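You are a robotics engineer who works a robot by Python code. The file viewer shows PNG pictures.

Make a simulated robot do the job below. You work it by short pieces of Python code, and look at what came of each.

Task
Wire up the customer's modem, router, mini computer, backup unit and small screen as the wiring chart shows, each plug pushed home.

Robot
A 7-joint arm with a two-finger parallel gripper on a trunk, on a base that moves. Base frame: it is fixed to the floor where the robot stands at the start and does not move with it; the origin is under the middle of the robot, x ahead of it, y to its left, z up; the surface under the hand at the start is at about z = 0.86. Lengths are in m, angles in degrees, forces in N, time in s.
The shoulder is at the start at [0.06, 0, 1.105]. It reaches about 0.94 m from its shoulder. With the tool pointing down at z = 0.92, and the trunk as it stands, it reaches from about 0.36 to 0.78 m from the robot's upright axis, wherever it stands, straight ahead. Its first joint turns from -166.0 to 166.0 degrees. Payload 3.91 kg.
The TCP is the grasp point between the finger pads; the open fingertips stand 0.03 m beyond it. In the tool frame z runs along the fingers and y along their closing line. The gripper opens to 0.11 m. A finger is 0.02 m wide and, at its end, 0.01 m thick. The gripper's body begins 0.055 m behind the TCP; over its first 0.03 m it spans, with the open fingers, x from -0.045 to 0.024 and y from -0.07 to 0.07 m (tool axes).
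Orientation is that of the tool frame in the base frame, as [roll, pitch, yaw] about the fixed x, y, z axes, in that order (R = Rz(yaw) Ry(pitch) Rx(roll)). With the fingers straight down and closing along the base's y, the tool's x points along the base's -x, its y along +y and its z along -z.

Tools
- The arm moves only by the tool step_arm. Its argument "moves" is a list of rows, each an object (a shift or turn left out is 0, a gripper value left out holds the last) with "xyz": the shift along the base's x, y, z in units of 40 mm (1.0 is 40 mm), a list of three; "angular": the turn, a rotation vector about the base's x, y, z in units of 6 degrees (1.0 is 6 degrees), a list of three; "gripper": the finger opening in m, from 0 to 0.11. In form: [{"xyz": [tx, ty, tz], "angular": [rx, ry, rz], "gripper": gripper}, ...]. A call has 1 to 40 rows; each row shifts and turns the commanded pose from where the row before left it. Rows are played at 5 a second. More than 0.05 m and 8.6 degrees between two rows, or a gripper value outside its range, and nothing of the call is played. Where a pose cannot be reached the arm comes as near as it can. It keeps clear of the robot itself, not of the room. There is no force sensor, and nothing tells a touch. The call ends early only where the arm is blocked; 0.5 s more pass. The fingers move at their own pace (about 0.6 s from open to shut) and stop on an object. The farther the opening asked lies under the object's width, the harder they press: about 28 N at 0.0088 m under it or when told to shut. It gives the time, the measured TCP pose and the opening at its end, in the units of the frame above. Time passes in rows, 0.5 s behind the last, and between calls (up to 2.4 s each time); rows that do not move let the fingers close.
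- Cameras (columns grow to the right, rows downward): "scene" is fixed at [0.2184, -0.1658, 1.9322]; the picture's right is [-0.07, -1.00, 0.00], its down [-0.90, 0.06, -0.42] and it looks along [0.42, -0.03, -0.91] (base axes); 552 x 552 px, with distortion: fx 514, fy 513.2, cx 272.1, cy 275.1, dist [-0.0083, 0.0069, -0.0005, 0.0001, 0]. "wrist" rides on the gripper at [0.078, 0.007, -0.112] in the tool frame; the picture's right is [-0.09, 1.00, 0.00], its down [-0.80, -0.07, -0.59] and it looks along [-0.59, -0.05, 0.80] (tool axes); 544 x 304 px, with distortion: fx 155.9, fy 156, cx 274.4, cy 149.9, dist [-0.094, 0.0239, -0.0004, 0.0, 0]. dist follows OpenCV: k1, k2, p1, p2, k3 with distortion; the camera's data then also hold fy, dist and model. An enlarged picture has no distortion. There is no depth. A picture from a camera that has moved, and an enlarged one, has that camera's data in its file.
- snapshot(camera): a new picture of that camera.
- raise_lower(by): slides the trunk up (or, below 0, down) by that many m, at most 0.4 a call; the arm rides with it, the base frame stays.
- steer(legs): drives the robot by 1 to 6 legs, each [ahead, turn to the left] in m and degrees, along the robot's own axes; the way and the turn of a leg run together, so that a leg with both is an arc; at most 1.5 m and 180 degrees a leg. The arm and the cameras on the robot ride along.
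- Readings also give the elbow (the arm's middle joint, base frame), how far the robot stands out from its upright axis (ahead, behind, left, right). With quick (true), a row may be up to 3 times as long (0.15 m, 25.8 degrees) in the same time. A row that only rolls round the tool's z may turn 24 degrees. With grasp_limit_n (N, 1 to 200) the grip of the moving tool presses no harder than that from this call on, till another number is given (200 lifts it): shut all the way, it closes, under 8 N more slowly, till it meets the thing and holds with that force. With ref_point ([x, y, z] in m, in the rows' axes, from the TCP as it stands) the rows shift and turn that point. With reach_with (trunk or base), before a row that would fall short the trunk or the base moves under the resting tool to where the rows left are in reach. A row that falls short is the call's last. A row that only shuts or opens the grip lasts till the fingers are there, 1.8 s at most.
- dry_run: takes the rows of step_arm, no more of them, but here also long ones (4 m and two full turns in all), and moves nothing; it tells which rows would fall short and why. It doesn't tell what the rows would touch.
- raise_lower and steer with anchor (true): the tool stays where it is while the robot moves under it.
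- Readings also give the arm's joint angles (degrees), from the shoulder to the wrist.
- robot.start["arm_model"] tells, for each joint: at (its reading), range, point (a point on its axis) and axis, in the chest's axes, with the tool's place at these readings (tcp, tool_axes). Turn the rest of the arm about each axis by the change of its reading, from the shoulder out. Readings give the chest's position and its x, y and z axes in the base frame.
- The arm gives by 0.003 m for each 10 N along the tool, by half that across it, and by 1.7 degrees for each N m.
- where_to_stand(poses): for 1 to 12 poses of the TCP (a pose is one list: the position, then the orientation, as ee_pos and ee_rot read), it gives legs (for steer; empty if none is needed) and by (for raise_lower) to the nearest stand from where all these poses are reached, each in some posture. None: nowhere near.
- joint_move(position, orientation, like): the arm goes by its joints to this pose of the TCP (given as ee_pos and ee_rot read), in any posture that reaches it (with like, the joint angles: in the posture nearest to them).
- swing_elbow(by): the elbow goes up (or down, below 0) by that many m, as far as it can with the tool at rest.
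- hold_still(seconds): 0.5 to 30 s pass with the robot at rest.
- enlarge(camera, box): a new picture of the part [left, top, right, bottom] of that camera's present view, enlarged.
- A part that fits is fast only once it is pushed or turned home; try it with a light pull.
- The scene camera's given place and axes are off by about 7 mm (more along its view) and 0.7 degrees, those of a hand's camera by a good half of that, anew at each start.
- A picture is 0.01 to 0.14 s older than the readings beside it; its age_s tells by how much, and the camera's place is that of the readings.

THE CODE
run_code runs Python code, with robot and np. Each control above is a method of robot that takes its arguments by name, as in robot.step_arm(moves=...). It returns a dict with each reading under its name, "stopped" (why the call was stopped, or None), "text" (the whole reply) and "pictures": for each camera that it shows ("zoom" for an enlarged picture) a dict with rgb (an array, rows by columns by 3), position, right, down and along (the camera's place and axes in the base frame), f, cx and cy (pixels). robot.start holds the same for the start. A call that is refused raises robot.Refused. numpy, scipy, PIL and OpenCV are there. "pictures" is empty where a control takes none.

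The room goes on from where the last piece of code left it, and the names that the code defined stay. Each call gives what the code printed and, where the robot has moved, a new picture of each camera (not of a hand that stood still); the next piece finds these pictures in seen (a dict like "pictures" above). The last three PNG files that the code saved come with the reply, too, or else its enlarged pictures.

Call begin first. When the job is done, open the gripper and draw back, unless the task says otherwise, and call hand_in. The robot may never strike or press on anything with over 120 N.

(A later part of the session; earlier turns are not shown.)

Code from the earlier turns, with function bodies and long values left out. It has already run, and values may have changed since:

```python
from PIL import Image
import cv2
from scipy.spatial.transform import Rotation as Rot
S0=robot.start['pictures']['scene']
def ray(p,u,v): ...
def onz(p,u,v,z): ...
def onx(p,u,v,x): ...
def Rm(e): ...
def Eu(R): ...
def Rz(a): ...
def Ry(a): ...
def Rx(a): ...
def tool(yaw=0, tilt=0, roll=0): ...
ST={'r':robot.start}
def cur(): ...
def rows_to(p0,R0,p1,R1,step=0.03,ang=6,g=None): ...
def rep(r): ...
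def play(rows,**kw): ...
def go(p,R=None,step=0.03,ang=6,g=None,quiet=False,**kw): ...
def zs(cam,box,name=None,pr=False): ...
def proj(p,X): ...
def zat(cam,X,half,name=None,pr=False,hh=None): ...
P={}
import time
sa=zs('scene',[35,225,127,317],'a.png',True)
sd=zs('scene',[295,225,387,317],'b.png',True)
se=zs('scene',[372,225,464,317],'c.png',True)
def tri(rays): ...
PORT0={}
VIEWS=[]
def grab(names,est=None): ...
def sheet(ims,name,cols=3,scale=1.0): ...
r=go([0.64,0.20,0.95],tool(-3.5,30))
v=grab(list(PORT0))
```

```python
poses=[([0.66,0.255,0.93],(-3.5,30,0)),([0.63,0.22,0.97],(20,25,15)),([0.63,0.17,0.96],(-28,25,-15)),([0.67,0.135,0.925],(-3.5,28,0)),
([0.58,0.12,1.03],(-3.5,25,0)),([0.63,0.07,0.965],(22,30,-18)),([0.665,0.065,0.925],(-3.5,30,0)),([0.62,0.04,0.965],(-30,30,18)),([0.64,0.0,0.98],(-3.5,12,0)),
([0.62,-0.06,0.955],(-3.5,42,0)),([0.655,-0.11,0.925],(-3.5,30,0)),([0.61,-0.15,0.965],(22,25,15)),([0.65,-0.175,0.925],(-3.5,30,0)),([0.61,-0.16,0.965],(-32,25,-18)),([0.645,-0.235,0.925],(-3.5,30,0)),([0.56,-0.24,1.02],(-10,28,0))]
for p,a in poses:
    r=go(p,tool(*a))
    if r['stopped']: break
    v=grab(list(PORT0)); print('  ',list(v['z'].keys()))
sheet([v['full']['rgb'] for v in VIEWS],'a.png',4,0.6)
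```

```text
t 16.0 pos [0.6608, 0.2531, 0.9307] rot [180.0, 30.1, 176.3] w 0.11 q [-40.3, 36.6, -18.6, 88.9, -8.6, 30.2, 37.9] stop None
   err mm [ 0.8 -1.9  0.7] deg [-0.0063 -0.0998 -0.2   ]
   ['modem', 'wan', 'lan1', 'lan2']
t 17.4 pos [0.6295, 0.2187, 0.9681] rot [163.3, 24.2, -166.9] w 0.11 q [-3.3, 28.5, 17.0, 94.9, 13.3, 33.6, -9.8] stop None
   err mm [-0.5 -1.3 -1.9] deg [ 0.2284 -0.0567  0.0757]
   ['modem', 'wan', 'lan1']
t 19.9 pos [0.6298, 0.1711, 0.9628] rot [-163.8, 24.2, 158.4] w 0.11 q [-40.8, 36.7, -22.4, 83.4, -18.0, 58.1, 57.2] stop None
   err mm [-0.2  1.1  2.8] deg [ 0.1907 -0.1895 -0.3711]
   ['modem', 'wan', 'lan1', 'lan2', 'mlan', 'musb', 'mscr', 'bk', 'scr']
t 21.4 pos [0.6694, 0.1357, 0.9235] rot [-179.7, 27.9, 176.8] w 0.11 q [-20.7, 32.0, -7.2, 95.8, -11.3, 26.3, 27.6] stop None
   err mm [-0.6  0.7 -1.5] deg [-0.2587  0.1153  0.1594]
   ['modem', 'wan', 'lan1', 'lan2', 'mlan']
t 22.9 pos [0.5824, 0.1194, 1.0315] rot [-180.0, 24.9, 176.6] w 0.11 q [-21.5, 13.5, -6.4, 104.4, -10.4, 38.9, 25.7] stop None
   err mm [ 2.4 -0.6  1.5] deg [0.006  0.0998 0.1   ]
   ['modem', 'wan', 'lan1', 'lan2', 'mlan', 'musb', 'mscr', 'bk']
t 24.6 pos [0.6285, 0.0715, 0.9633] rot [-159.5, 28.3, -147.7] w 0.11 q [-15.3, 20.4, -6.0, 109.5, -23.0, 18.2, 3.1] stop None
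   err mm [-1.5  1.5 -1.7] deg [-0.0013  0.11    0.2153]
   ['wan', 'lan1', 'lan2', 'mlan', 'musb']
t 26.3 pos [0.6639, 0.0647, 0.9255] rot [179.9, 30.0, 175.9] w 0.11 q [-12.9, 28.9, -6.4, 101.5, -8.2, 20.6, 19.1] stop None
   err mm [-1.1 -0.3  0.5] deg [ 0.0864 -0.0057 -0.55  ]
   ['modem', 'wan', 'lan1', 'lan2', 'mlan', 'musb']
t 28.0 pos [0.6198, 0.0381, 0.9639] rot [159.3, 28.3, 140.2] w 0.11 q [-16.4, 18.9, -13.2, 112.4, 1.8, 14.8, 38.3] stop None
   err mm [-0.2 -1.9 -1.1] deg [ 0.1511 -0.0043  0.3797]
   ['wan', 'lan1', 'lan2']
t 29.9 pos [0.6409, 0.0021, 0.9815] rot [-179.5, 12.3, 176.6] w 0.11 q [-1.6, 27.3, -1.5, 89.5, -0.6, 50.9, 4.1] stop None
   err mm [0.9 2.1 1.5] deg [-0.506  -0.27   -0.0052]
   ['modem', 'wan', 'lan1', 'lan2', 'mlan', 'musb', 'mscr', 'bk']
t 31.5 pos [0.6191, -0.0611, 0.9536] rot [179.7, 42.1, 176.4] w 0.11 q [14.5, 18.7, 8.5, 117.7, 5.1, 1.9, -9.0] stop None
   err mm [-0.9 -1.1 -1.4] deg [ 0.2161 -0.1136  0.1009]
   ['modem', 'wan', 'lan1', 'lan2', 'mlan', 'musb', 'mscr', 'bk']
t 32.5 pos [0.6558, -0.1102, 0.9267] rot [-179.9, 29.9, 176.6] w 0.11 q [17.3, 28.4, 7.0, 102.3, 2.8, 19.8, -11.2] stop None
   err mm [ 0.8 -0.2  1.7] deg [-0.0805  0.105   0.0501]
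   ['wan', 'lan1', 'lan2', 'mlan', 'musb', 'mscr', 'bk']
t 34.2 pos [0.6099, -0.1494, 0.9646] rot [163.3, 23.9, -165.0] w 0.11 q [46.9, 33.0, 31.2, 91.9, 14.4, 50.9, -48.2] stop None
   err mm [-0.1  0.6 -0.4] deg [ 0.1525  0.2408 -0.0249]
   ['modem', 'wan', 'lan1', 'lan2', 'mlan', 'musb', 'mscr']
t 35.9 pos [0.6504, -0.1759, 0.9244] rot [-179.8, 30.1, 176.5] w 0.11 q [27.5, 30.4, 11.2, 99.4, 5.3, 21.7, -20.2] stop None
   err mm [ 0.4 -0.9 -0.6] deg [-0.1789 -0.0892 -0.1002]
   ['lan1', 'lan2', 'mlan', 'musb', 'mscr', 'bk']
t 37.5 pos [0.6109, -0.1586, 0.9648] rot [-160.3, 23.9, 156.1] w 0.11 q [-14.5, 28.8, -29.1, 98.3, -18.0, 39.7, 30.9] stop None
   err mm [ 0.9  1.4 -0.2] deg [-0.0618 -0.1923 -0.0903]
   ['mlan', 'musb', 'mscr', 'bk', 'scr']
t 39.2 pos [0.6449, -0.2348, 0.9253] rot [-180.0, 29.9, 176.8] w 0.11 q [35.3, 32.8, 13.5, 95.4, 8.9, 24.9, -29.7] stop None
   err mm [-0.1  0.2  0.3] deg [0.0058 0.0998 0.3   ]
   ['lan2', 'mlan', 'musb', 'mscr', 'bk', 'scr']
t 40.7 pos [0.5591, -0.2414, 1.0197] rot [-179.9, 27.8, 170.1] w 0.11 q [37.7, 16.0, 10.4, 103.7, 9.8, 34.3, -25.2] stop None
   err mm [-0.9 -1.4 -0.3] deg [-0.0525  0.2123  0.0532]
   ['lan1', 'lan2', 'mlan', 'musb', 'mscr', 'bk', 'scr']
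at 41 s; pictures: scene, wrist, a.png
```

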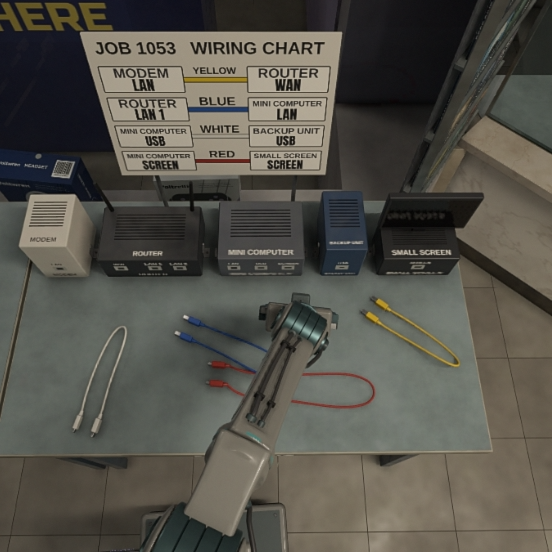

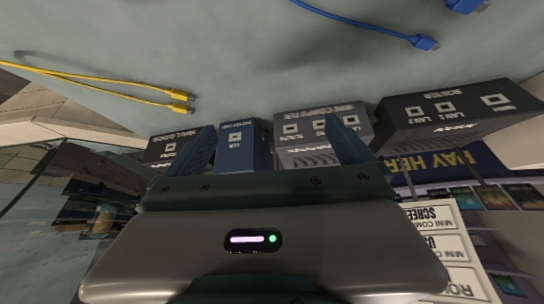

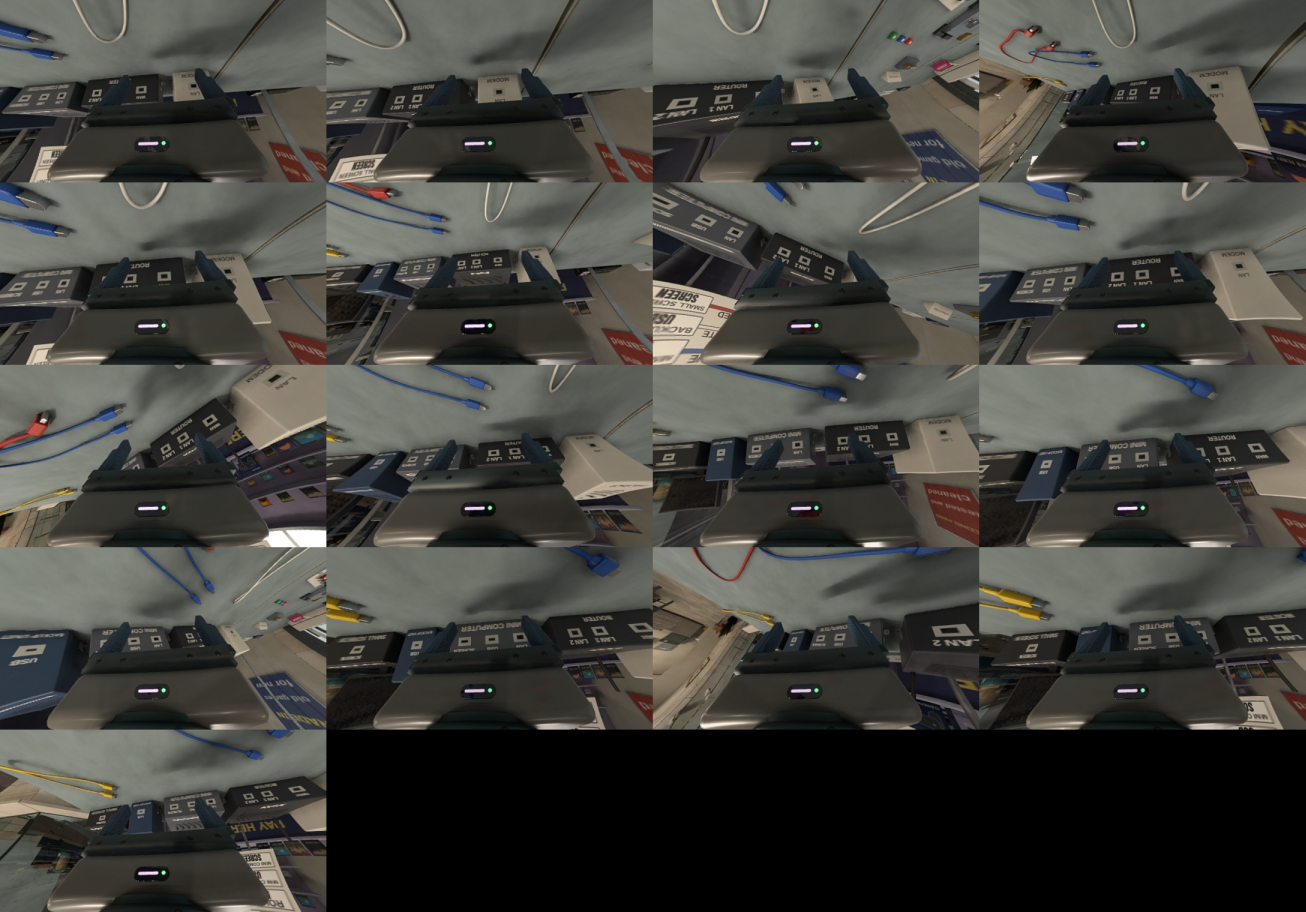

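```python
from scipy.ndimage import map_coordinates, gaussian_filter
from scipy.optimize import least_squares
def gray(p): return p['rgb'].astype(float)@np.array([.3,.5,.2])
def edge_line(G,a,b,sign,search=4,n=14,trim=0.15):
    # sign>0: brighter toward the left normal n=(dy,-dx)
    a=np.array(a,float);b=np.array(b,float);d=(b-a)/np.linalg.norm(b-a);nn=np.array([d[1],-d[0]])
    s=np.arange(-search,search+.01,0.25);pts=[];st=[]
    for t in np.linspace(trim,1-trim,n):
        c=a+(b-a)*t; q=c[None]+s[:,None]*nn[None]
        pr=map_coordinates(G,[q[:,1],q[:,0]],order=1,mode='nearest'); g=np.gradient(pr)*4
        g=g*sign if sign else np.abs(g)
        k=np.argmax(g); lo,hi=max(0,k-5),min(len(s),k+6); w=np.clip(g[lo:hi]-0.3*g[k],0,None)
        if w.sum()<=0: continue
        pts.append(c+nn*(s[lo:hi]@w/w.sum())); st.append(g[k])
    pts=np.array(pts); m=pts.mean(0); u,sv,vt=np.linalg.svd(pts-m); res=(pts-m)@vt[1]
    return m,vt[0],res.std(),np.min(st)
def isect(l1,l2):
    t=np.linalg.solve(np.array([l1[1],-l2[1]]).T,l2[0]-l1[0]); return l1[0]+t[0]*l1[1]
def refine_quad(G,Q,inside_bright,search=3):
    Q=np.array(Q,float);c=Q.mean(0);L=[]
    for i in range(4):
        a,b=Q[i],Q[(i+1)%4];d=b-a;nn=np.array([d[1],-d[0]])
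        s=1 if nn@(c-a)>0 else -1
        L.append(edge_line(G,a,b,s if inside_bright else -s,search))
    return np.array([isect(L[i-1],L[i]) for i in range(4)]),max(l[2] for l in L),min(l[3] for l in L)
PSI=-3.7
HOLE=dict(modem=(.0133,.0098),wan=(.0133,.0098),lan1=(.0133,.0098),lan2=(.0133,.0098),mlan=(.0133,.0098),musb=(.0133,.0058),mscr=(.0153,.0058),bk=(.0097,.0038),scr=(.0153,.0058))
def rect(c,w,h,psi=None):
    psi=PSI if psi is None else psi
    ey=Rz(psi)@[0,1,0];ez=np.array([0,0,1.])
    return np.array([c+sy*w/2*ey+sz*h/2*ez for sy,sz in[(-1,-1),(1,-1),(1,1),(-1,1)]])
def find_port(z,n,est,rad=45):
    G=gaussian_filter(gray(z),0.7)
    Qh=np.array([proj(z,X) for X in rect(est,*HOLE[n])]); Qp=np.array([proj(z,X) for X in rect(est,.028,.022)])
    m=np.zeros(G.shape,np.float32); cv2.fillConvexPoly(m,np.round(Qp*16).astype(np.int32),1,shift=4); 
    h=np.zeros(G.shape,np.float32); cv2.fillConvexPoly(h,np.round(Qh*16).astype(np.int32),1,shift=4)
    x0,y0=np.floor(Qp.min(0)).astype(int);x1,y1=np.ceil(Qp.max(0)).astype(int)
    if x0<2 or y0<2 or x1>G.shape[1]-2 or y1>G.shape[0]-2: return None
    T=(m-h)[y0:y1,x0:x1]; 
    if n=='modem': T=(1-h)[y0:y1,x0:x1]
    X0,Y0=max(0,x0-rad),max(0,y0-rad)
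    sc=cv2.matchTemplate(G[Y0:y1+rad,X0:x1+rad].astype(np.float32),T,cv2.TM_CCOEFF_NORMED)
    k=np.unravel_index(np.argmax(sc),sc.shape); sh=np.array([X0+k[1]-x0,Y0+k[0]-y0])
    if sc.max()<0.6: return None
    try:
        qh,e1,s1=refine_quad(G,Qh+sh,False,3); qh,e1,s1=refine_quad(G,qh,False,2)
        qp,e2,s2=refine_quad(G,Qp+sh,True,5); qp,e2,s2=refine_quad(G,qp,True,2)
    except Exception as e: return None
    return dict(h=qh if e1<0.35 and s1>4 else None,p=qp if e2<0.35 and s2>4 and n!='modem' else None,sc=sc.max())
ims=[]
for i,v in enumerate(VIEWS):
    v['det']={}
    for n,z in v['z'].items():
        d=find_port(z,n,PORT0[n])
        if d and (d['h'] is not None or d['p'] is not None):
            v['det'][n]=d
            im=z['rgb'].copy()
            for k,c in(('h',(255,0,0)),('p',(0,255,0))):
                if d[k] is not None: cv2.polylines(im,[np.round(d[k]*16).astype(np.int32)],True,c,1,cv2.LINE_AA,4)
            q=d['h'] if d['h'] is not None else d['p']; cx,cy=q.mean(0).astype(int)
            im=np.pad(im,((80,80),(80,80),(0,0)))[cy+10:cy+150,cx:cx+160].copy()
            cv2.putText(im,f'{i} {n}',(2,12),0,0.45,(255,255,0),1); ims.append(im)
print(len(ims)); sheet(ims,'a.png',10)
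```

```text
77
at 41 s; pictures: a.png
```

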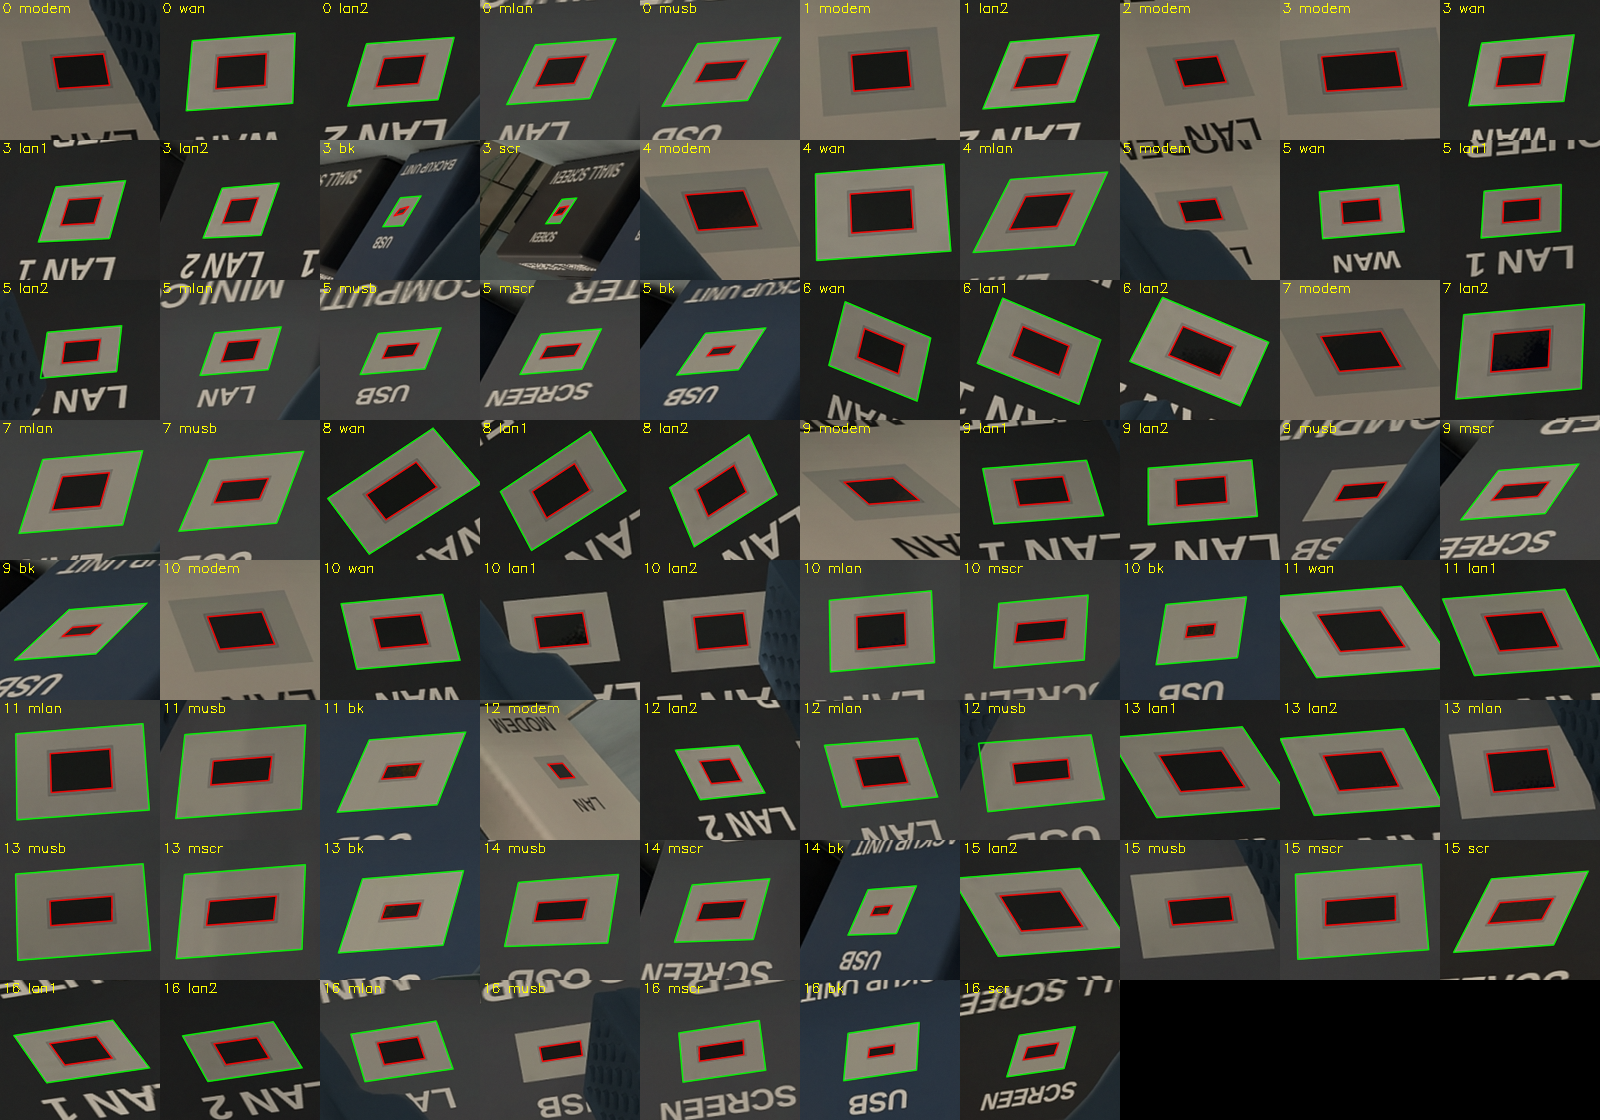

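```python
def camR(p):
    M=np.array([p['right'],p['down'],p['along']]).T
    return Rot.from_matrix(M).as_matrix()
Rct=Rot.from_matrix([v['R'].T@camR(v['full']) for v in VIEWS]).mean().as_matrix()
pct=np.mean([v['R'].T@(v['full']['position']-v['p']) for v in VIEWS],0)
print(pct,np.std([v['R'].T@(v['full']['position']-v['p']) for v in VIEWS],0)); print(Rct)
def toolpose(p):
    R=camR(p)@Rct.T; return np.array(p['position'])-R@pct,R
names=list(PORT0); typ=dict(modem=0,wan=0,lan1=0,lan2=0,mlan=0,musb=1,mscr=2,scr=2,bk=3); dev=dict(modem=0,wan=1,lan1=1,lan2=1,mlan=2,musb=2,mscr=2,bk=3,scr=4)
def unpack(x):
    return x[:6],x[6:33].reshape(9,3),x[33:38],x[38:46].reshape(4,2),x[46:48],x[48],x[49:].reshape(-1,6)
def resid(x,views,sp=0.0007,sr=0.15):
    c,C,psi,hs,ps,fs,D=unpack(x); out=[]
    Rc=Rct@Rot.from_rotvec(c[3:]).as_matrix(); pc=pct+c[:3]
    for v,d in zip(views,D):
        p,R=toolpose(v['full']); p=p+d[:3]; R=Rot.from_rotvec(d[3:]).as_matrix()@R
        o=p+R@pc; M=R@Rc
        for n,de in v['det'].items():
            z=v['z'][n]; i=names.index(n)
            for k,sz in(('h',hs[typ[n]]),('p',ps)):
                if de[k] is None: continue
                X=(rect(C[i],*sz,psi[dev[n]])-o)@M
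                uv=X[:,:2]/X[:,2:]*z['f']*(1+fs)+[z['cx'],z['cy']]
                out.append(((uv-de[k])/0.5).ravel())
        out.append(d[:3]/sp); out.append(np.degrees(d[3:])/sr)
    out.append(c[:3]/0.005); out.append(np.degrees(c[3:])/0.5); out.append([fs/0.003]); out.append((psi-psi.mean())/0.5)
    return np.concatenate(out)
x0=np.concatenate([np.zeros(6),np.array([PORT0[n] for n in names]).ravel(),[PSI]*5,[.0133,.0098,.0133,.0058,.0153,.0058,.0097,.0038],[.028,.022],[0],np.zeros(6*len(VIEWS))])
t=time.time()
sol=least_squares(resid,x0,args=(VIEWS,),loss='soft_l1',x_scale='jac',max_nfev=30)
c,C,psi,hs,ps,fs,D=unpack(sol.x)
print(time.time()-t,'rms',np.sqrt(np.mean(sol.fun**2)))
cov=np.linalg.inv(sol.jac.T@sol.jac); sd=np.sqrt(np.diag(cov))
print('cam',c[:3]*1000,np.degrees(c[3:]),'sd',sd[:3]*1000,np.degrees(sd[3:6]))
for n,X,s in zip(names,C,sd[6:33].reshape(9,3)): print(n,X,s*1000,Rz(-psi.mean())@X)
print(psi,hs*1000,ps*1000,fs); print(np.c_[D[:,:3]*1000,np.degrees(D[:,3:])].round(2))
```

```text
[ 0.0778  0.0072 -0.1119] [0.0011 0.0009 0.0009]
[[-0.0875 -0.801  -0.5923]
 [ 0.9962 -0.0704 -0.0519]
 [-0.0001 -0.5946  0.804 ]]
47.713529109954834 rms 4.90896616364272
cam [0.0943 0.8382 0.2671] [ 0.0273 -0.0108  0.1267] sd [2.122  1.2729 1.7486] [0.1283 0.1178 0.1052]
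modem [0.743  0.273  0.9026] [1.861  2.9112 2.1956] [0.728  0.3108 0.9026]
wan [0.7349 0.1361 0.9033] [1.7071 2.1492 2.1735] [0.727  0.1737 0.9033]
lan1 [0.7309 0.0593 0.9031] [1.6864 1.8108 2.1645] [0.7269 0.0968 0.9031]
lan2 [0.7272 0.0029 0.9034] [1.6806 1.5956 2.1582] [0.7261 0.0402 0.9034]
mlan [ 0.7202 -0.1202  0.9036] [1.6939 1.2902 2.1522] [ 0.7254 -0.0831  0.9036]
musb [ 0.7172 -0.1811  0.9035] [1.7186 1.2597 2.1562] [ 0.7256 -0.1441  0.9035]
mscr [ 0.7126 -0.2421  0.9042] [1.764  1.3504 2.1498] [ 0.7241 -0.2052  0.9042]
bk [ 0.706  -0.3642  0.9042] [1.8673 1.7827 2.1608] [ 0.7238 -0.3275  0.9042]
scr [ 0.6944 -0.5342  0.9056] [2.0843 2.8198 2.2073] [ 0.7209 -0.4979  0.9056]
[-2.7625 -3.0287 -2.9694 -3.0862 -2.8655] [[13.3576  9.2769]
 [13.5823  5.8798]
 [15.5027  5.8844]
 [ 9.8675  3.6907]] [28.6505 20.5816] -0.0003168017298569359
[[-0.52  8.88 -1.08  0.27  0.08 -0.21]
 [ 0.01  9.34 -2.81  0.28 -0.03  0.02]
 [-0.18  6.78  0.22  0.32 -0.03  0.42]
 [ 0.61 10.21 -0.27  0.06  0.02 -0.14]
 [-0.29  6.08 -2.32  0.43  0.25  0.07]
 [-0.79  4.01  0.76  0.38 -0.02 -0.02]
 [-1.45  4.02 -1.11  0.82  0.44  0.91]
 [ 0.05  3.8  -0.93  0.36  0.05  0.2 ]
 [ 0.87  2.3  -0.59  0.46  0.06  0.25]
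 [ 0.39  3.54 -0.56  0.23  0.05 -0.17]
 [-0.89  4.06 -0.74  0.28  0.3  -0.05]
 [ 0.87  0.99 -1.38  0.19  0.5  -0.17]
 [-0.83 -0.15 -0.64  0.11  0.23 -0.34]
 [ 0.81 -0.15 -0.91  0.2   0.39 -0.28]
 [ 0.59  1.08 -0.65  0.2   0.06  0.19]
 [ 0.82 -1.42 -0.93  0.16  0.25 -0.26]
 [-0.64 -0.61  1.09  0.24 -0.15 -0.24]]
at 41 s; pictures: none, as the robot has not moved
```

```python
w=robot.snapshot(camera='wrist'); print(w.keys(), w['text']); print(w['pictures']['wrist']['position'], seen['wrist']['position'], ST['r']['pictures']['wrist']['position'] if ST['r']['pictures'] else None, VIEWS[-1]['full']['position'])
for v in VIEWS: print((v['R'].T@(v['full']['position']-v['p'])*1000).round(1), Rot.from_matrix(v['R'].T@camR(v['full'])@Rct.T).as_rotvec(degrees=True).round(2), np.abs(list(v['z'].values())[0]['position']-v['full']['position']).max())
t=time.time()
sol=least_squares(resid,sol.x,args=(VIEWS,),method='lm',x_scale='jac',max_nfev=1500)
def report(sol):
    c,C,psi,hs,ps,fs,D=unpack(sol.x)
    print('rms',np.sqrt(np.mean(sol.fun**2)))
    cov=np.linalg.inv(sol.jac.T@sol.jac); sd=np.sqrt(np.diag(cov))
    print('cam',c[:3]*1000,np.degrees(c[3:]),'sd',sd[:3]*1000,np.degrees(sd[3:6]))
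    for n,X,s in zip(names,C,sd[6:33].reshape(9,3)): print(n,X,s*1000,Rz(-psi.mean())@X)
    print(psi,hs*1000,ps*1000,fs); print(np.c_[D[:,:3]*1000,np.degrees(D[:,3:])].round(2))
print(time.time()-t); report(sol)
```

```text
dict_keys(['stopped', 'text', 'taken', 'pictures']) taken
[ 0.4417 -0.2131  1.0812] [ 0.4417 -0.2131  1.0812] None [ 0.4417 -0.2131  1.0812]
[  77.1    6.3 -111.4] [-0.05 -0.01  0.05] 0.0
[  78.9    7.8 -112.4] [ 0.06 -0.08  0.09] 0.0
[  76.9    8.1 -111.6] [-0.01  0.13 -0.03] 0.0
[  78.9    7.  -111.9] [-0.03  0.02 -0.01] 0.0
[  77.     6.9 -112. ] [ 0.05 -0.08 -0.08] 0.0
[  79.5    7.6 -110.9] [ 0.01 -0.11 -0.08] 0.0
[  78.3    7.8 -113.1] [ 0.02  0.04 -0.01] 0.0
[  76.3    5.8 -109.9] [ 0.02  0.11 -0.  ] 0.0
[  77.6    9.5 -112.1] [ 0.06 -0.04  0.18] 0.0
[  78.     6.2 -111.6] [-0.16 -0.06  0.  ] 0.0
[  75.7    6.5 -112.3] [0.02 0.07 0.03] 0.0
[  79.6    6.8 -111.6] [-0.08 -0.18 -0.03] 0.0
[  76.6    7.3 -111.4] [-0.09 -0.05 -0.05] 0.0
[  77.     7.8 -112.4] [0.03 0.2  0.03] 0.0
[  78.4    6.  -114. ] [0.04 0.1  0.  ] 0.0
[  78.2    6.6 -112.5] [ 0.01 -0.04 -0.08] 0.0
[  77.9    7.5 -110.6] [ 0.11 -0.   -0.01] 0.0
10.790304899215698
rms 0.6333977605085597
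cam [-3.213   5.4496  0.8732] [-0.1849 -0.1968  0.4855] sd [0.818  0.6751 0.9233] [0.0684 0.0722 0.0523]
modem [0.7403 0.2667 0.9092] [0.7467 0.6969 0.9338] [0.7238 0.3088 0.9092]
wan [0.7329 0.1321 0.9092] [0.6686 0.6611 0.9218] [0.7241 0.174  0.9092]
lan1 [0.7287 0.0573 0.9091] [0.6507 0.6528 0.919 ] [0.7242 0.0991 0.9091]
lan2 [0.7256 0.0024 0.9091] [0.647  0.6508 0.9178] [0.7242 0.0442 0.9091]
mlan [ 0.7187 -0.1172  0.9091] [0.6687 0.6565 0.9193] [ 0.7243 -0.0757  0.9091]
musb [ 0.7154 -0.1771  0.9091] [0.6929 0.666  0.922 ] [ 0.7244 -0.1357  0.9091]
mscr [ 0.712  -0.237   0.9091] [0.7257 0.6879 0.9252] [ 0.7245 -0.1956  0.9091]
bk [ 0.7052 -0.3567  0.9091] [0.8122 0.7763 0.9373] [ 0.7245 -0.3155  0.9091]
scr [ 0.6954 -0.5262  0.9091] [0.9764 1.103  0.9699] [ 0.7245 -0.4854  0.9091]
[-3.3213 -3.2901 -3.2801 -3.2735 -3.3219] [[13.0166  9.0005]
 [13.2556  5.7292]
 [15.198   5.8068]
 [ 9.7093  3.7014]] [28.0246 20.0348] -0.000862497319350094
[[-0.49  0.21 -0.09 -0.04  0.01 -0.04]
 [ 0.24 -0.28 -0.57  0.03  0.04  0.09]
 [ 0.37  0.02  0.71  0.03 -0.08 -0.01]
 [ 0.6  -0.67  0.08 -0.03 -0.01 -0.01]
 [-0.68  0.26 -0.48  0.13  0.01  0.04]
 [ 0.05 -0.12  0.07 -0.02 -0.01 -0.11]
 [ 1.18 -0.4   0.13  0.01 -0.06 -0.03]
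 [-1.19  0.92  1.35  0.01 -0.06  0.01]
 [-0.57 -0.32 -0.72 -0.04  0.06 -0.02]
 [-0.29  0.15 -0.31 -0.02  0.05  0.01]
 [ 0.03  1.74 -0.37 -0.02  0.03  0.  ]
 [ 0.28 -0.34 -0.16 -0.05  0.04 -0.02]
 [-0.34 -0.39 -0.32 -0.04  0.04 -0.01]
 [ 0.13 -0.59  0.28  0.04 -0.04  0.02]
 [ 0.77 -0.49 -0.6   0.02  0.04  0.11]
 [ 0.46 -0.33  0.18  0.01  0.01 -0.05]
 [-0.55  0.63  0.83  0.07 -0.04 -0.01]]
at 41 s; pictures: none, as the robot has not moved
```

```python
c,C,psi,hs,ps,fs,D=unpack(sol.x)
CAL=c.copy(); PSI=-3.29; PORT={n:C[i].copy() for i,n in enumerate(names)}
HOLE={n:tuple(hs[typ[n]]) for n in names}
RcT=Rct@Rot.from_rotvec(CAL[3:]).as_matrix(); pcT=pct+CAL[:3]
def cor(p,pose=None):
    tp,R=toolpose(p) if pose is None else pose
    q=dict(p); M=R@RcT
    q.update(position=tp+R@pcT,right=M[:,0],down=M[:,1],along=M[:,2],tp=tp,tR=R); return q
def rectify(p,o,eu,ev,W,H,res):
    # picture of plane o+u*eu+v*ev, centred on o
    uu,vv=np.meshgrid((np.arange(W)-W/2)*res,(np.arange(H)-H/2)*res)
    X=np.array(o)+uu[...,None]*np.array(eu)+vv[...,None]*np.array(ev)
    d=X-p['position']; x,y,z=d@p['right'],d@p['down'],d@p['along']; x=x/z;y=y/z
    if p.get('dist') is not None:
        k1,k2,p1,p2,k3=p['dist']; r2=x*x+y*y; s=1+k1*r2+k2*r2*r2
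        x,y=x*s+2*p1*x*y+p2*(r2+2*x*x), y*s+p1*(r2+2*y*y)+2*p2*x*y
    return cv2.remap(p['rgb'],(p['cx']+p['f']*x).astype(np.float32),(p['cy']+p.get('fy',p['f'])*y).astype(np.float32),cv2.INTER_CUBIC)
EX=Rz(PSI)@[1,0,0]; EY=Rz(PSI)@[0,1,0]; EZ=np.array([0,0,1.])
ims=[]
for i,n in((0,'wan'),(5,'lan1'),(16,'bk')):
    im=rectify(cor(VIEWS[i]['z'][n]),PORT[n]-0.02*EZ,-EY,-EZ,400,500,0.0002)
    im=np.clip(im.astype(int)*2,0,255).astype(np.uint8)
    for z in (0.855,0.86,0.865): 
        y=int(250+(PORT[n][2]-0.02-z)/0.0002); cv2.line(im,(0,y),(60,y),(255,0,0),1)
    ims.append(im)
sheet(ims,'a.png',3)
def wz(X,name=None,half=45):
    full=robot.snapshot(camera='wrist')['pictures']['wrist']
    u,v=proj(cor(full),X); hh=half*25/45
    u=min(max(u,half),544-half); v=min(max(v,hh),304-hh)
    return cor(zs('wrist',[u-half,v-hh,u+half,v+hh],name))
r=go([0.60,-0.02,1.0],tool(30,10))
r=go([0.61,0.0,0.925],tool(65,0))
B1=wz([0.60,-0.01,0.868],'b.png')
```

```text
t 42.8 pos [0.6014, -0.0196, 1.0011] rot [-179.8, 10.1, -150.0] w 0.11 q [18.8, 23.3, 19.3, 93.9, -2.9, 55.4, -30.0] stop None
   err mm [1.4 0.4 1.1] deg [-0.1205 -0.1851 -0.0349]
t 44.7 pos [0.6076, 0.001, 0.9238] rot [179.9, 0.0, -115.2] w 0.11 q [15.9, 33.9, 22.9, 90.8, -14.8, 58.4, -53.6] stop None
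   err mm [-2.4  1.  -1.2] deg [ 0.0424  0.0906 -0.2   ]
at 45 s; pictures: scene, wrist, a.png, b.png
```

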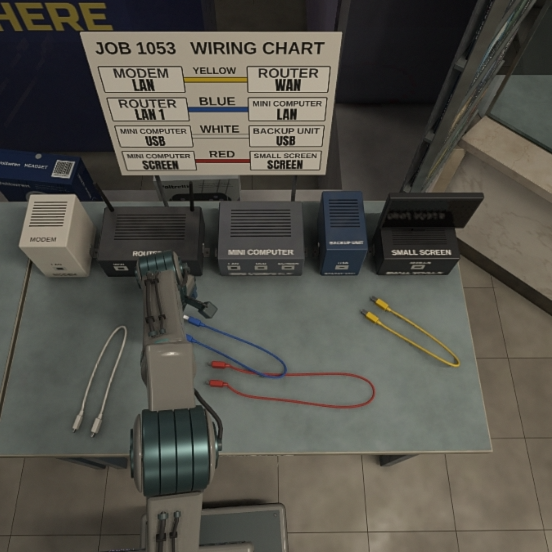

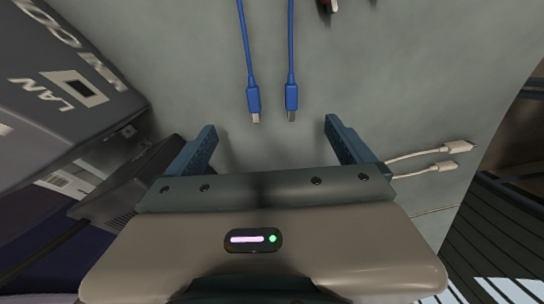

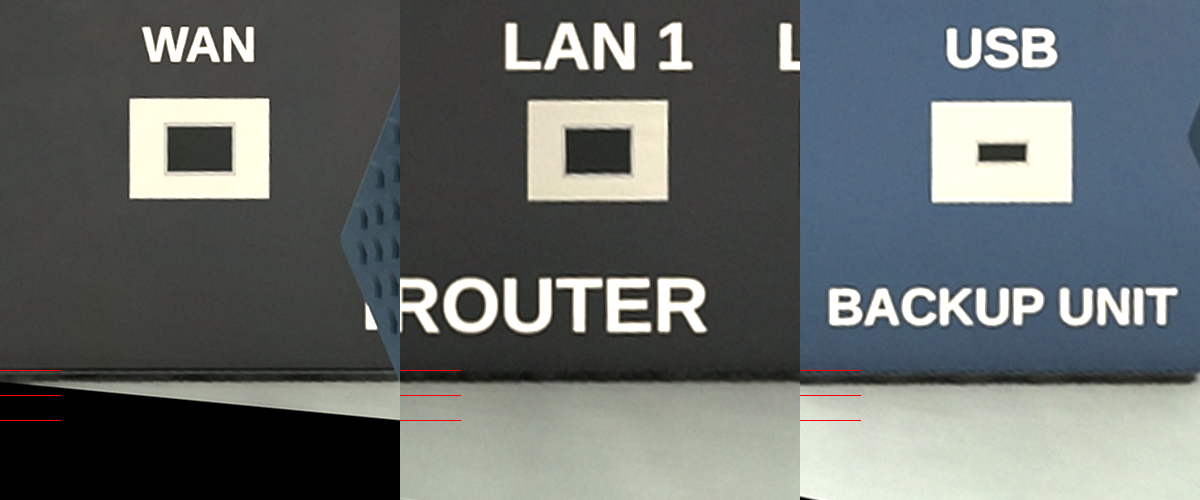

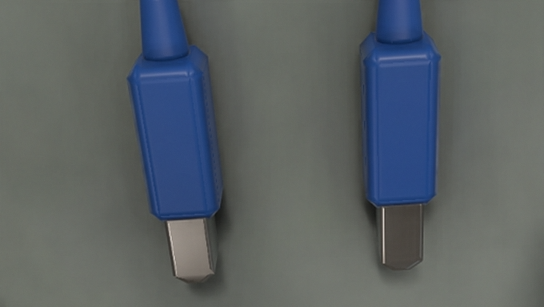

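```python
r=go([0.60,-0.005,0.925],tool(-3,25))
B2=wz([0.60,-0.005,0.87],'a.png')
r=go([0.60,-0.02,0.94],tool(-60,15))
r=go([0.595,-0.02,0.925],tool(-105,30))
B3=wz([0.60,-0.005,0.87],'b.png')
```

```text
t 47.6 pos [0.6027, -0.0055, 0.926] rot [179.8, 25.2, 176.7] w 0.11 q [2.3, 21.6, 2.6, 111.9, -5.8, 21.6, 8.1] stop None
   err mm [ 2.7 -0.5  1. ] deg [ 0.1699 -0.2096 -0.2152]
t 49.9 pos [0.5974, -0.02, 0.9389] rot [-179.9, 14.7, 120.1] w 0.11 q [-16.4, 27.7, -18.0, 98.2, -6.1, 48.1, 64.5] stop None
   err mm [-2.6  0.  -1.1] deg [0.2113 0.2339 0.0744]
t 51.9 pos [0.5965, -0.0196, 0.9251] rot [-179.8, 30.2, 75.4] w 0.11 q [-30.1, 40.9, -33.7, 87.3, -8.2, 66.4, 110.2] stop None
   err mm [1.5 0.4 0.1] deg [-0.1492  0.2184  0.2997]
at 52 s; pictures: scene, wrist, a.png, b.png
```

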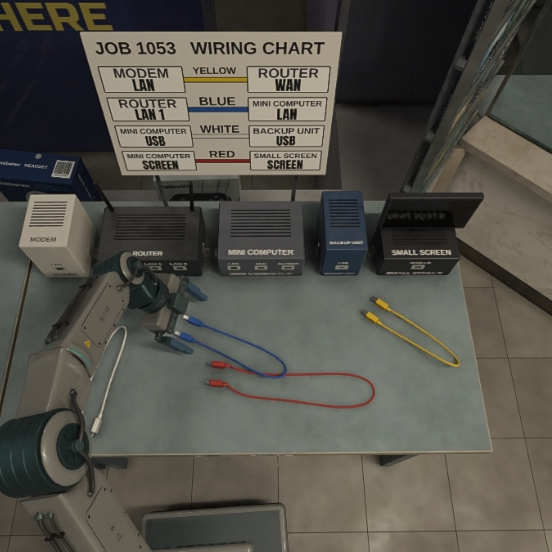

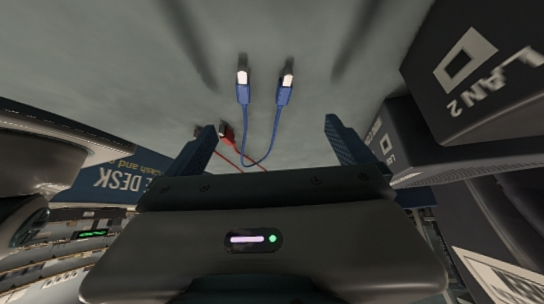

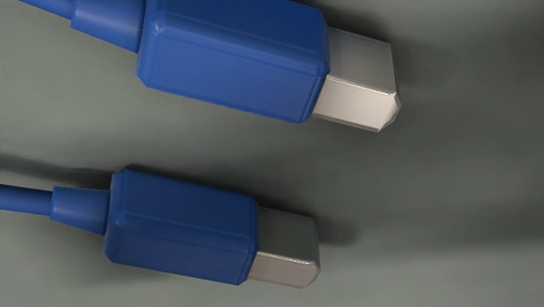

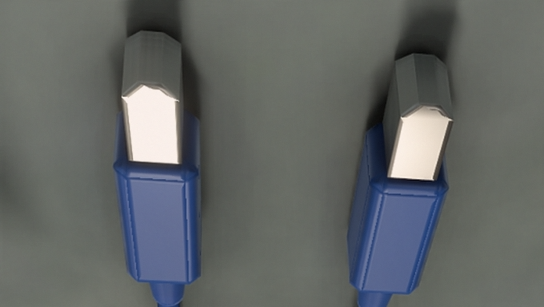

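```python
from scipy.spatial import ConvexHull
import itertools
KEYS=['L','W','T','b','l','w','t','c','ci','lb','r1','r2']
DIM={'lan':dict(L=.026,W=.017,T=.014,b=.0018,l=.014,w=.012,t=.008,c=.003,ci=.002,lb=.012,r1=.0045,r2=.003)}
def parts(d):
    L,W,T,b=d['L'],d['W'],d['T'],d['b']; body=[]
    for sx,sy,sz in itertools.product((-1,1),repeat=3):
        for k in range(3):
            h=np.array([L/2,W/2,T/2])-b; h[k]+=b
            body.append([-L/2+sx*h[0],sy*h[1],sz*h[2]])
    nose=[]
    for sy,sz in itertools.product((-1,1),repeat=2):
        nose+=[[0,sy*d['w']/2,sz*d['t']/2],[d['l']-d['c'],sy*d['w']/2,sz*d['t']/2],[d['l'],sy*(d['w']/2-d['ci']),sz*max(d['t']/2-d['ci'],0.0003)]]
    a=np.linspace(0,2*np.pi,16,endpoint=False)
    boot=[[-L,d['r1']*np.cos(x),d['r1']*np.sin(x)] for x in a]+[[-L-d['lb'],d['r2']*np.cos(x),d['r2']*np.sin(x)] for x in a]
    return [np.array(body),np.array(nose),np.array(boot)]
def projN(p,X):
    d=X-p['position']; z=d@p['along']
    return np.c_[p['cx']+p['f']*(d@p['right'])/z,p['cy']+p['f']*(d@p['down'])/z]
def inside(H,q,m=0):
    return (q@H.equations[:,:2].T+H.equations[:,2]).max(1)<m
def corresp(p,pos,R,d,search,occ=(),use=(0,1,2)):
    if '_s' not in p: p['_s']=np.stack([gaussian_filter(np.sqrt(p['rgb'][...,k].astype(float)*255),0.7) for k in range(3)],-1)
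    I=p['_s']; uv=[projN(p,pos+V@R.T) for V in parts(d)]; Hs=[ConvexHull(u) for u in uv]; out=[]
    Os=[ConvexHull(projN(p,o)) for o in occ]
    s=np.arange(-search,search+.01,0.5)
    for k in use:
        H=Hs[k];vs=H.vertices
        for i in range(len(vs)):
            ia,ib=vs[i],vs[(i+1)%len(vs)];a,b=uv[k][ia],uv[k][ib];ln=np.linalg.norm(b-a)
            if ln<3: continue
            n=np.array([b[1]-a[1],a[0]-b[0]])/ln
            for t in (np.arange(int(ln/4)+1)+.5)/(int(ln/4)+1):
                q=a+t*(b-a)
                if not(search+1<q[0]<I.shape[1]-search-2 and search+1<q[1]<I.shape[0]-search-2): continue
                if any(inside(Hs[j],q[None],2)[0] for j in range(3) if j!=k) or any(inside(O,q[None],2)[0] for O in Os): continue
                if k==2 and ia>=16 and ib>=16: continue
                Q=q+s[:,None]*n
                pr=np.stack([map_coordinates(I[...,c],[Q[:,1],Q[:,0]],order=1) for c in range(3)],-1)
                g=np.linalg.norm(np.gradient(pr,axis=0),axis=1)*2; gw=g*np.exp(-0.5*(s/(search*0.8))**2)
                j=np.argmax(gw)
                if g[j]<3 or j==0 or j==len(s)-1: continue
                lo,hi=max(0,j-2),min(len(s),j+3); w=np.clip(g[lo:hi]-0.5*g[j],0,None)
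                out.append((k,ia,ib,t,*n,*(q+n*(s[lo:hi]@w/w.sum())),min(1,g[j]/10)))
    return np.array(out)
def eres(p,pos,R,d,co):
    uv=[projN(p,pos+V@R.T) for V in parts(d)]; off=np.cumsum([0]+[len(u) for u in uv]); U=np.vstack(uv)
    k=co[:,0].astype(int); a=U[off[k]+co[:,1].astype(int)]; b=U[off[k]+co[:,2].astype(int)]
    q=a+co[:,3:4]*(b-a); return ((q-co[:,6:8])*co[:,4:6]).sum(1)*co[:,8]
def draw(p,pos,R,d,sc=2,occ=(),gain=1.0,im=None):
    if im is None: im=cv2.resize(np.clip(p['rgb']*float(gain),0,255).astype(np.uint8),None,fx=sc,fy=sc,interpolation=cv2.INTER_CUBIC)
    for V,c in list(zip([pos+V@R.T for V in parts(d)],[(255,255,0),(0,255,0),(255,0,255)]))+[(o,(0,200,255)) for o in occ]:
        u=projN(p,V); u=u[ConvexHull(u).vertices]
        cv2.polylines(im,[np.round(((u+.5)*sc-.5)*16).astype(np.int32)],True,c,1,cv2.LINE_AA,4)
    return im
def fit(views,plugs,d,free=(),searches=(12,8,5,3,3),prior=None,occs=None,vs=0.0006,use=(0,1,2)):
    # plugs: list of (pos,R); returns refined plugs, dims
    plugs=[(np.array(a,float),np.array(b)) for a,b in plugs]; d=dict(d); nv=len(views); nP=len(plugs)
    x=np.zeros(6*nP+len(free)+(3*nv if nv>1 else 0))
    def un(x):
        pl=[(a+x[6*i:6*i+3]*1e-3,Rot.from_rotvec(x[6*i+3:6*i+6],degrees=True).as_matrix()@b) for i,(a,b) in enumerate(plugs)]
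        dd=dict(d)
        for i,k in enumerate(free): dd[k]=d[k]+x[6*nP+i]*1e-3
        sh=x[6*nP+len(free):].reshape(-1,3)*1e-3 if nv>1 else np.zeros((1,3))
        return pl,dd,sh
    for s in searches:
        pl,dd,sh=un(x)
        cos=[[corresp(v,a+sh[j],b,dd,s,occs[j] if occs else (),use) for a,b in pl] for j,v in enumerate(views)]
        def f(x):
            pl,dd,sh=un(x); r=[]
            for j,v in enumerate(views):
                for (a,b),co in zip(pl,cos[j]):
                    if len(co):
                        e=eres(v,a+sh[j],b,dd,co); sg=max(s/5,0.7); r.append(np.sign(e)*np.sqrt(np.log1p((e/sg)**2)))
            r.append(sh.ravel()/vs); r.append(x[:6*nP]/10); r.append(x[6*nP:6*nP+len(free)]/1.5)
            if prior: r.append(prior(pl,dd))
            return np.concatenate(r)
        so=least_squares(f,x,method='lm',max_nfev=40*len(x)); x=so.x
    pl,dd,sh=un(x); fit.sh=sh; fit.cost=np.mean(so.fun**2); fit.n=len(so.fun)
    return pl,dd
def Rplug(yaw,roll,pitch=0): return Rz(yaw)@Ry(pitch)@Rx(roll)
def ypr(R): e=Eu(R); return np.array([e[2],e[1],e[0]])
ZT=0.864
def guess(p,uvfront,uvback,z):
    a=onz(p,*uvfront,z);b=onz(p,*uvback,z); return a,np.degrees(np.arctan2(*(a-b)[[1,0]])),np.linalg.norm(a-b)
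g1=guess(B1,(187,217),(165,68),ZT+.017); g2=guess(B1,(402,203),(402,52),ZT+.017); print(g1,g2)
print(tri([ray(B1,187,217),ray(B3,408,186),ray(B2,246,263)]),tri([ray(B1,402,203),ray(B3,156,170),ray(B2,313,95)]))
pl=[(g[0]-[0,0,.0085],Rplug(g[1],90)) for g in (g1,g2)]
pl,dd=fit([B1,B2,B3],pl,DIM['lan'],free=KEYS,searches=(14,10,8,5,3,3))
print({k:round(v*1000,2) for k,v in dd.items()},fit.sh*1000,fit.cost)
for a,b in pl: print(a,ypr(b))
ims=[]
for j,v in enumerate([B1,B2,B3]):
    im=None
    for a,b in pl: im=draw(v,a+fit.sh[j],b,dd,im=im,sc=1.5)
    ims.append(im)
sheet(ims,'a.png',2)
```

```text
(array([ 0.6154, -0.0127,  0.881 ]), np.float64(63.18922938207815), np.float64(0.0252807432479794)) (array([0.5816, 0.0043, 0.881 ]), np.float64(63.215610910378686), np.float64(0.025134707257677212))
(array([ 0.618 , -0.0126,  0.8761]), [np.float64(1.7079776983841586), np.float64(1.3342199450589105), np.float64(1.133508253960992)]) (array([0.5832, 0.005 , 0.8761]), [np.float64(1.631851652611775), np.float64(1.3133712971003288), np.float64(0.7810659625737948)])
{'L': np.float64(26.97), 'W': np.float64(15.03), 'T': np.float64(11.73), 'b': np.float64(1.93), 'l': np.float64(12.34), 'w': np.float64(11.53), 't': np.float64(7.2), 'c': np.float64(2.17), 'ci': np.float64(1.77), 'lb': np.float64(11.92), 'r1': np.float64(3.99), 'r2': np.float64(2.5)} [[-0.0361  0.9361  2.0965]
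 [-0.8132  1.0795  0.5548]
 [ 0.8524 -2.015  -2.6475]] 0.5266011420419775
[ 0.616  -0.0128  0.8731] [63.7545 -0.4838 90.5987]
[0.5819 0.0046 0.8729] [63.7331 -0.7816 93.5037]
at 52 s; pictures: a.png
```

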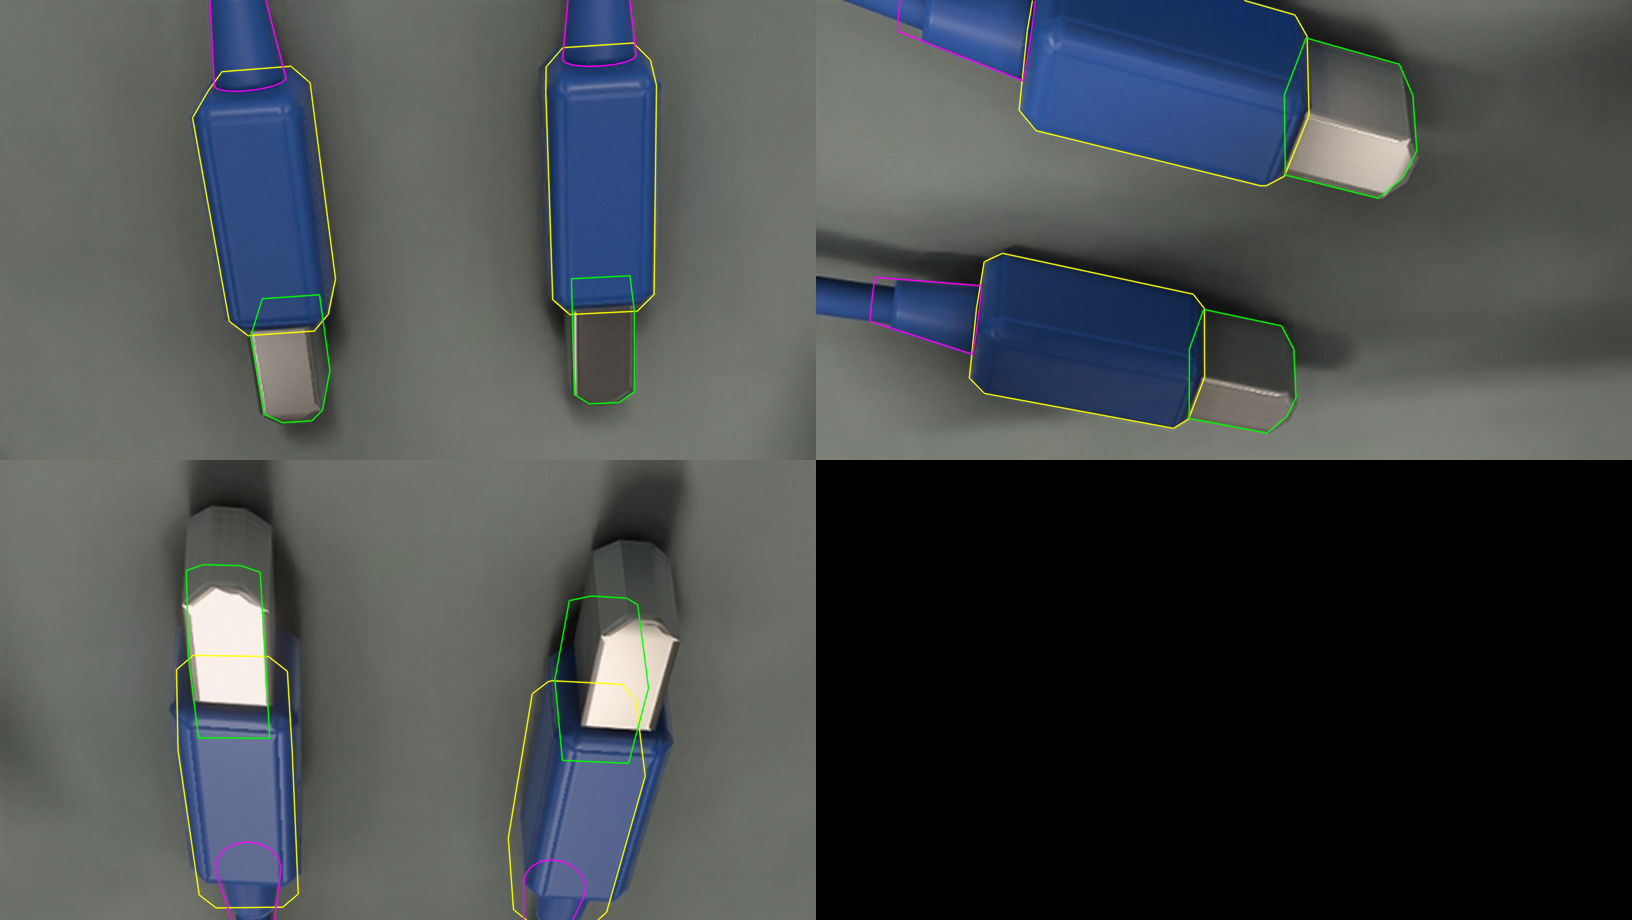

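```python
d0=dict(DIM['lan']); d0.update(L=.028,W=.016,T=.013,l=.014,w=.012,t=.008,c=.0025,ci=.002,lb=.01)
res=[]
ims=[]
for j,(v,uvs) in enumerate([(B1,[(187,217),(402,203)]),(B2,[(246,263),(313,95)]),(B3,[(408,186),(156,170)])]):
    pl=[(onz(v,*uv,0.877)-[0,0,.008],Rplug(63.5,90)) for uv in uvs]
    def pr(pl,dd): return np.concatenate([(Rot.from_matrix(b@Rplug(63.5,90).T).as_rotvec(degrees=True))/0.3 for a,b in pl])
    pl,dd=fit([v],pl,d0,searches=(14,10,8,5,3,3),prior=pr)
    print(j,[(a,ypr(b).round(1)) for a,b in pl],fit.cost); res.append(pl)
    im=None
    for a,b in pl: im=draw(v,a,b,dd,im=im,sc=1.5)
    ims.append(im)
sheet(ims,'a.png',2)
for i in range(2):
    print(tri([(v['position'],(r_[i][0]-v['position'])/np.linalg.norm(r_[i][0]-v['position'])) for v,r_ in zip([B1,B2,B3],res)]))
```

```text
0 [(array([ 0.6199, -0.0087,  0.8618]), array([63.5,  0.1, 89.4])), (array([0.5835, 0.0127, 0.8555]), array([63.8, -0.1, 91.7]))] 0.6623724378276314
1 [(array([ 0.626 , -0.0145,  0.8632]), array([63.5, -0.4, 89.9])), (array([0.5887, 0.0038, 0.8623]), array([63.7,  0.1, 89.7]))] 0.5709267695697107
2 [(array([ 0.6188, -0.0186,  0.861 ]), array([62.6, -0.2, 90.1])), (array([0.5825, 0.0018, 0.8638]), array([63.4,  0.5, 90.1]))] 0.7864607692651338
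(array([ 0.619 , -0.0118,  0.8691]), [np.float64(1.7619691768111263), np.float64(1.422824710159134), np.float64(1.2354542955764412)])
(array([0.5834, 0.0056, 0.8691]), [np.float64(2.0091027310751692), np.float64(1.278165462922492), np.float64(1.451555962939871)])
at 52 s; pictures: a.png
```

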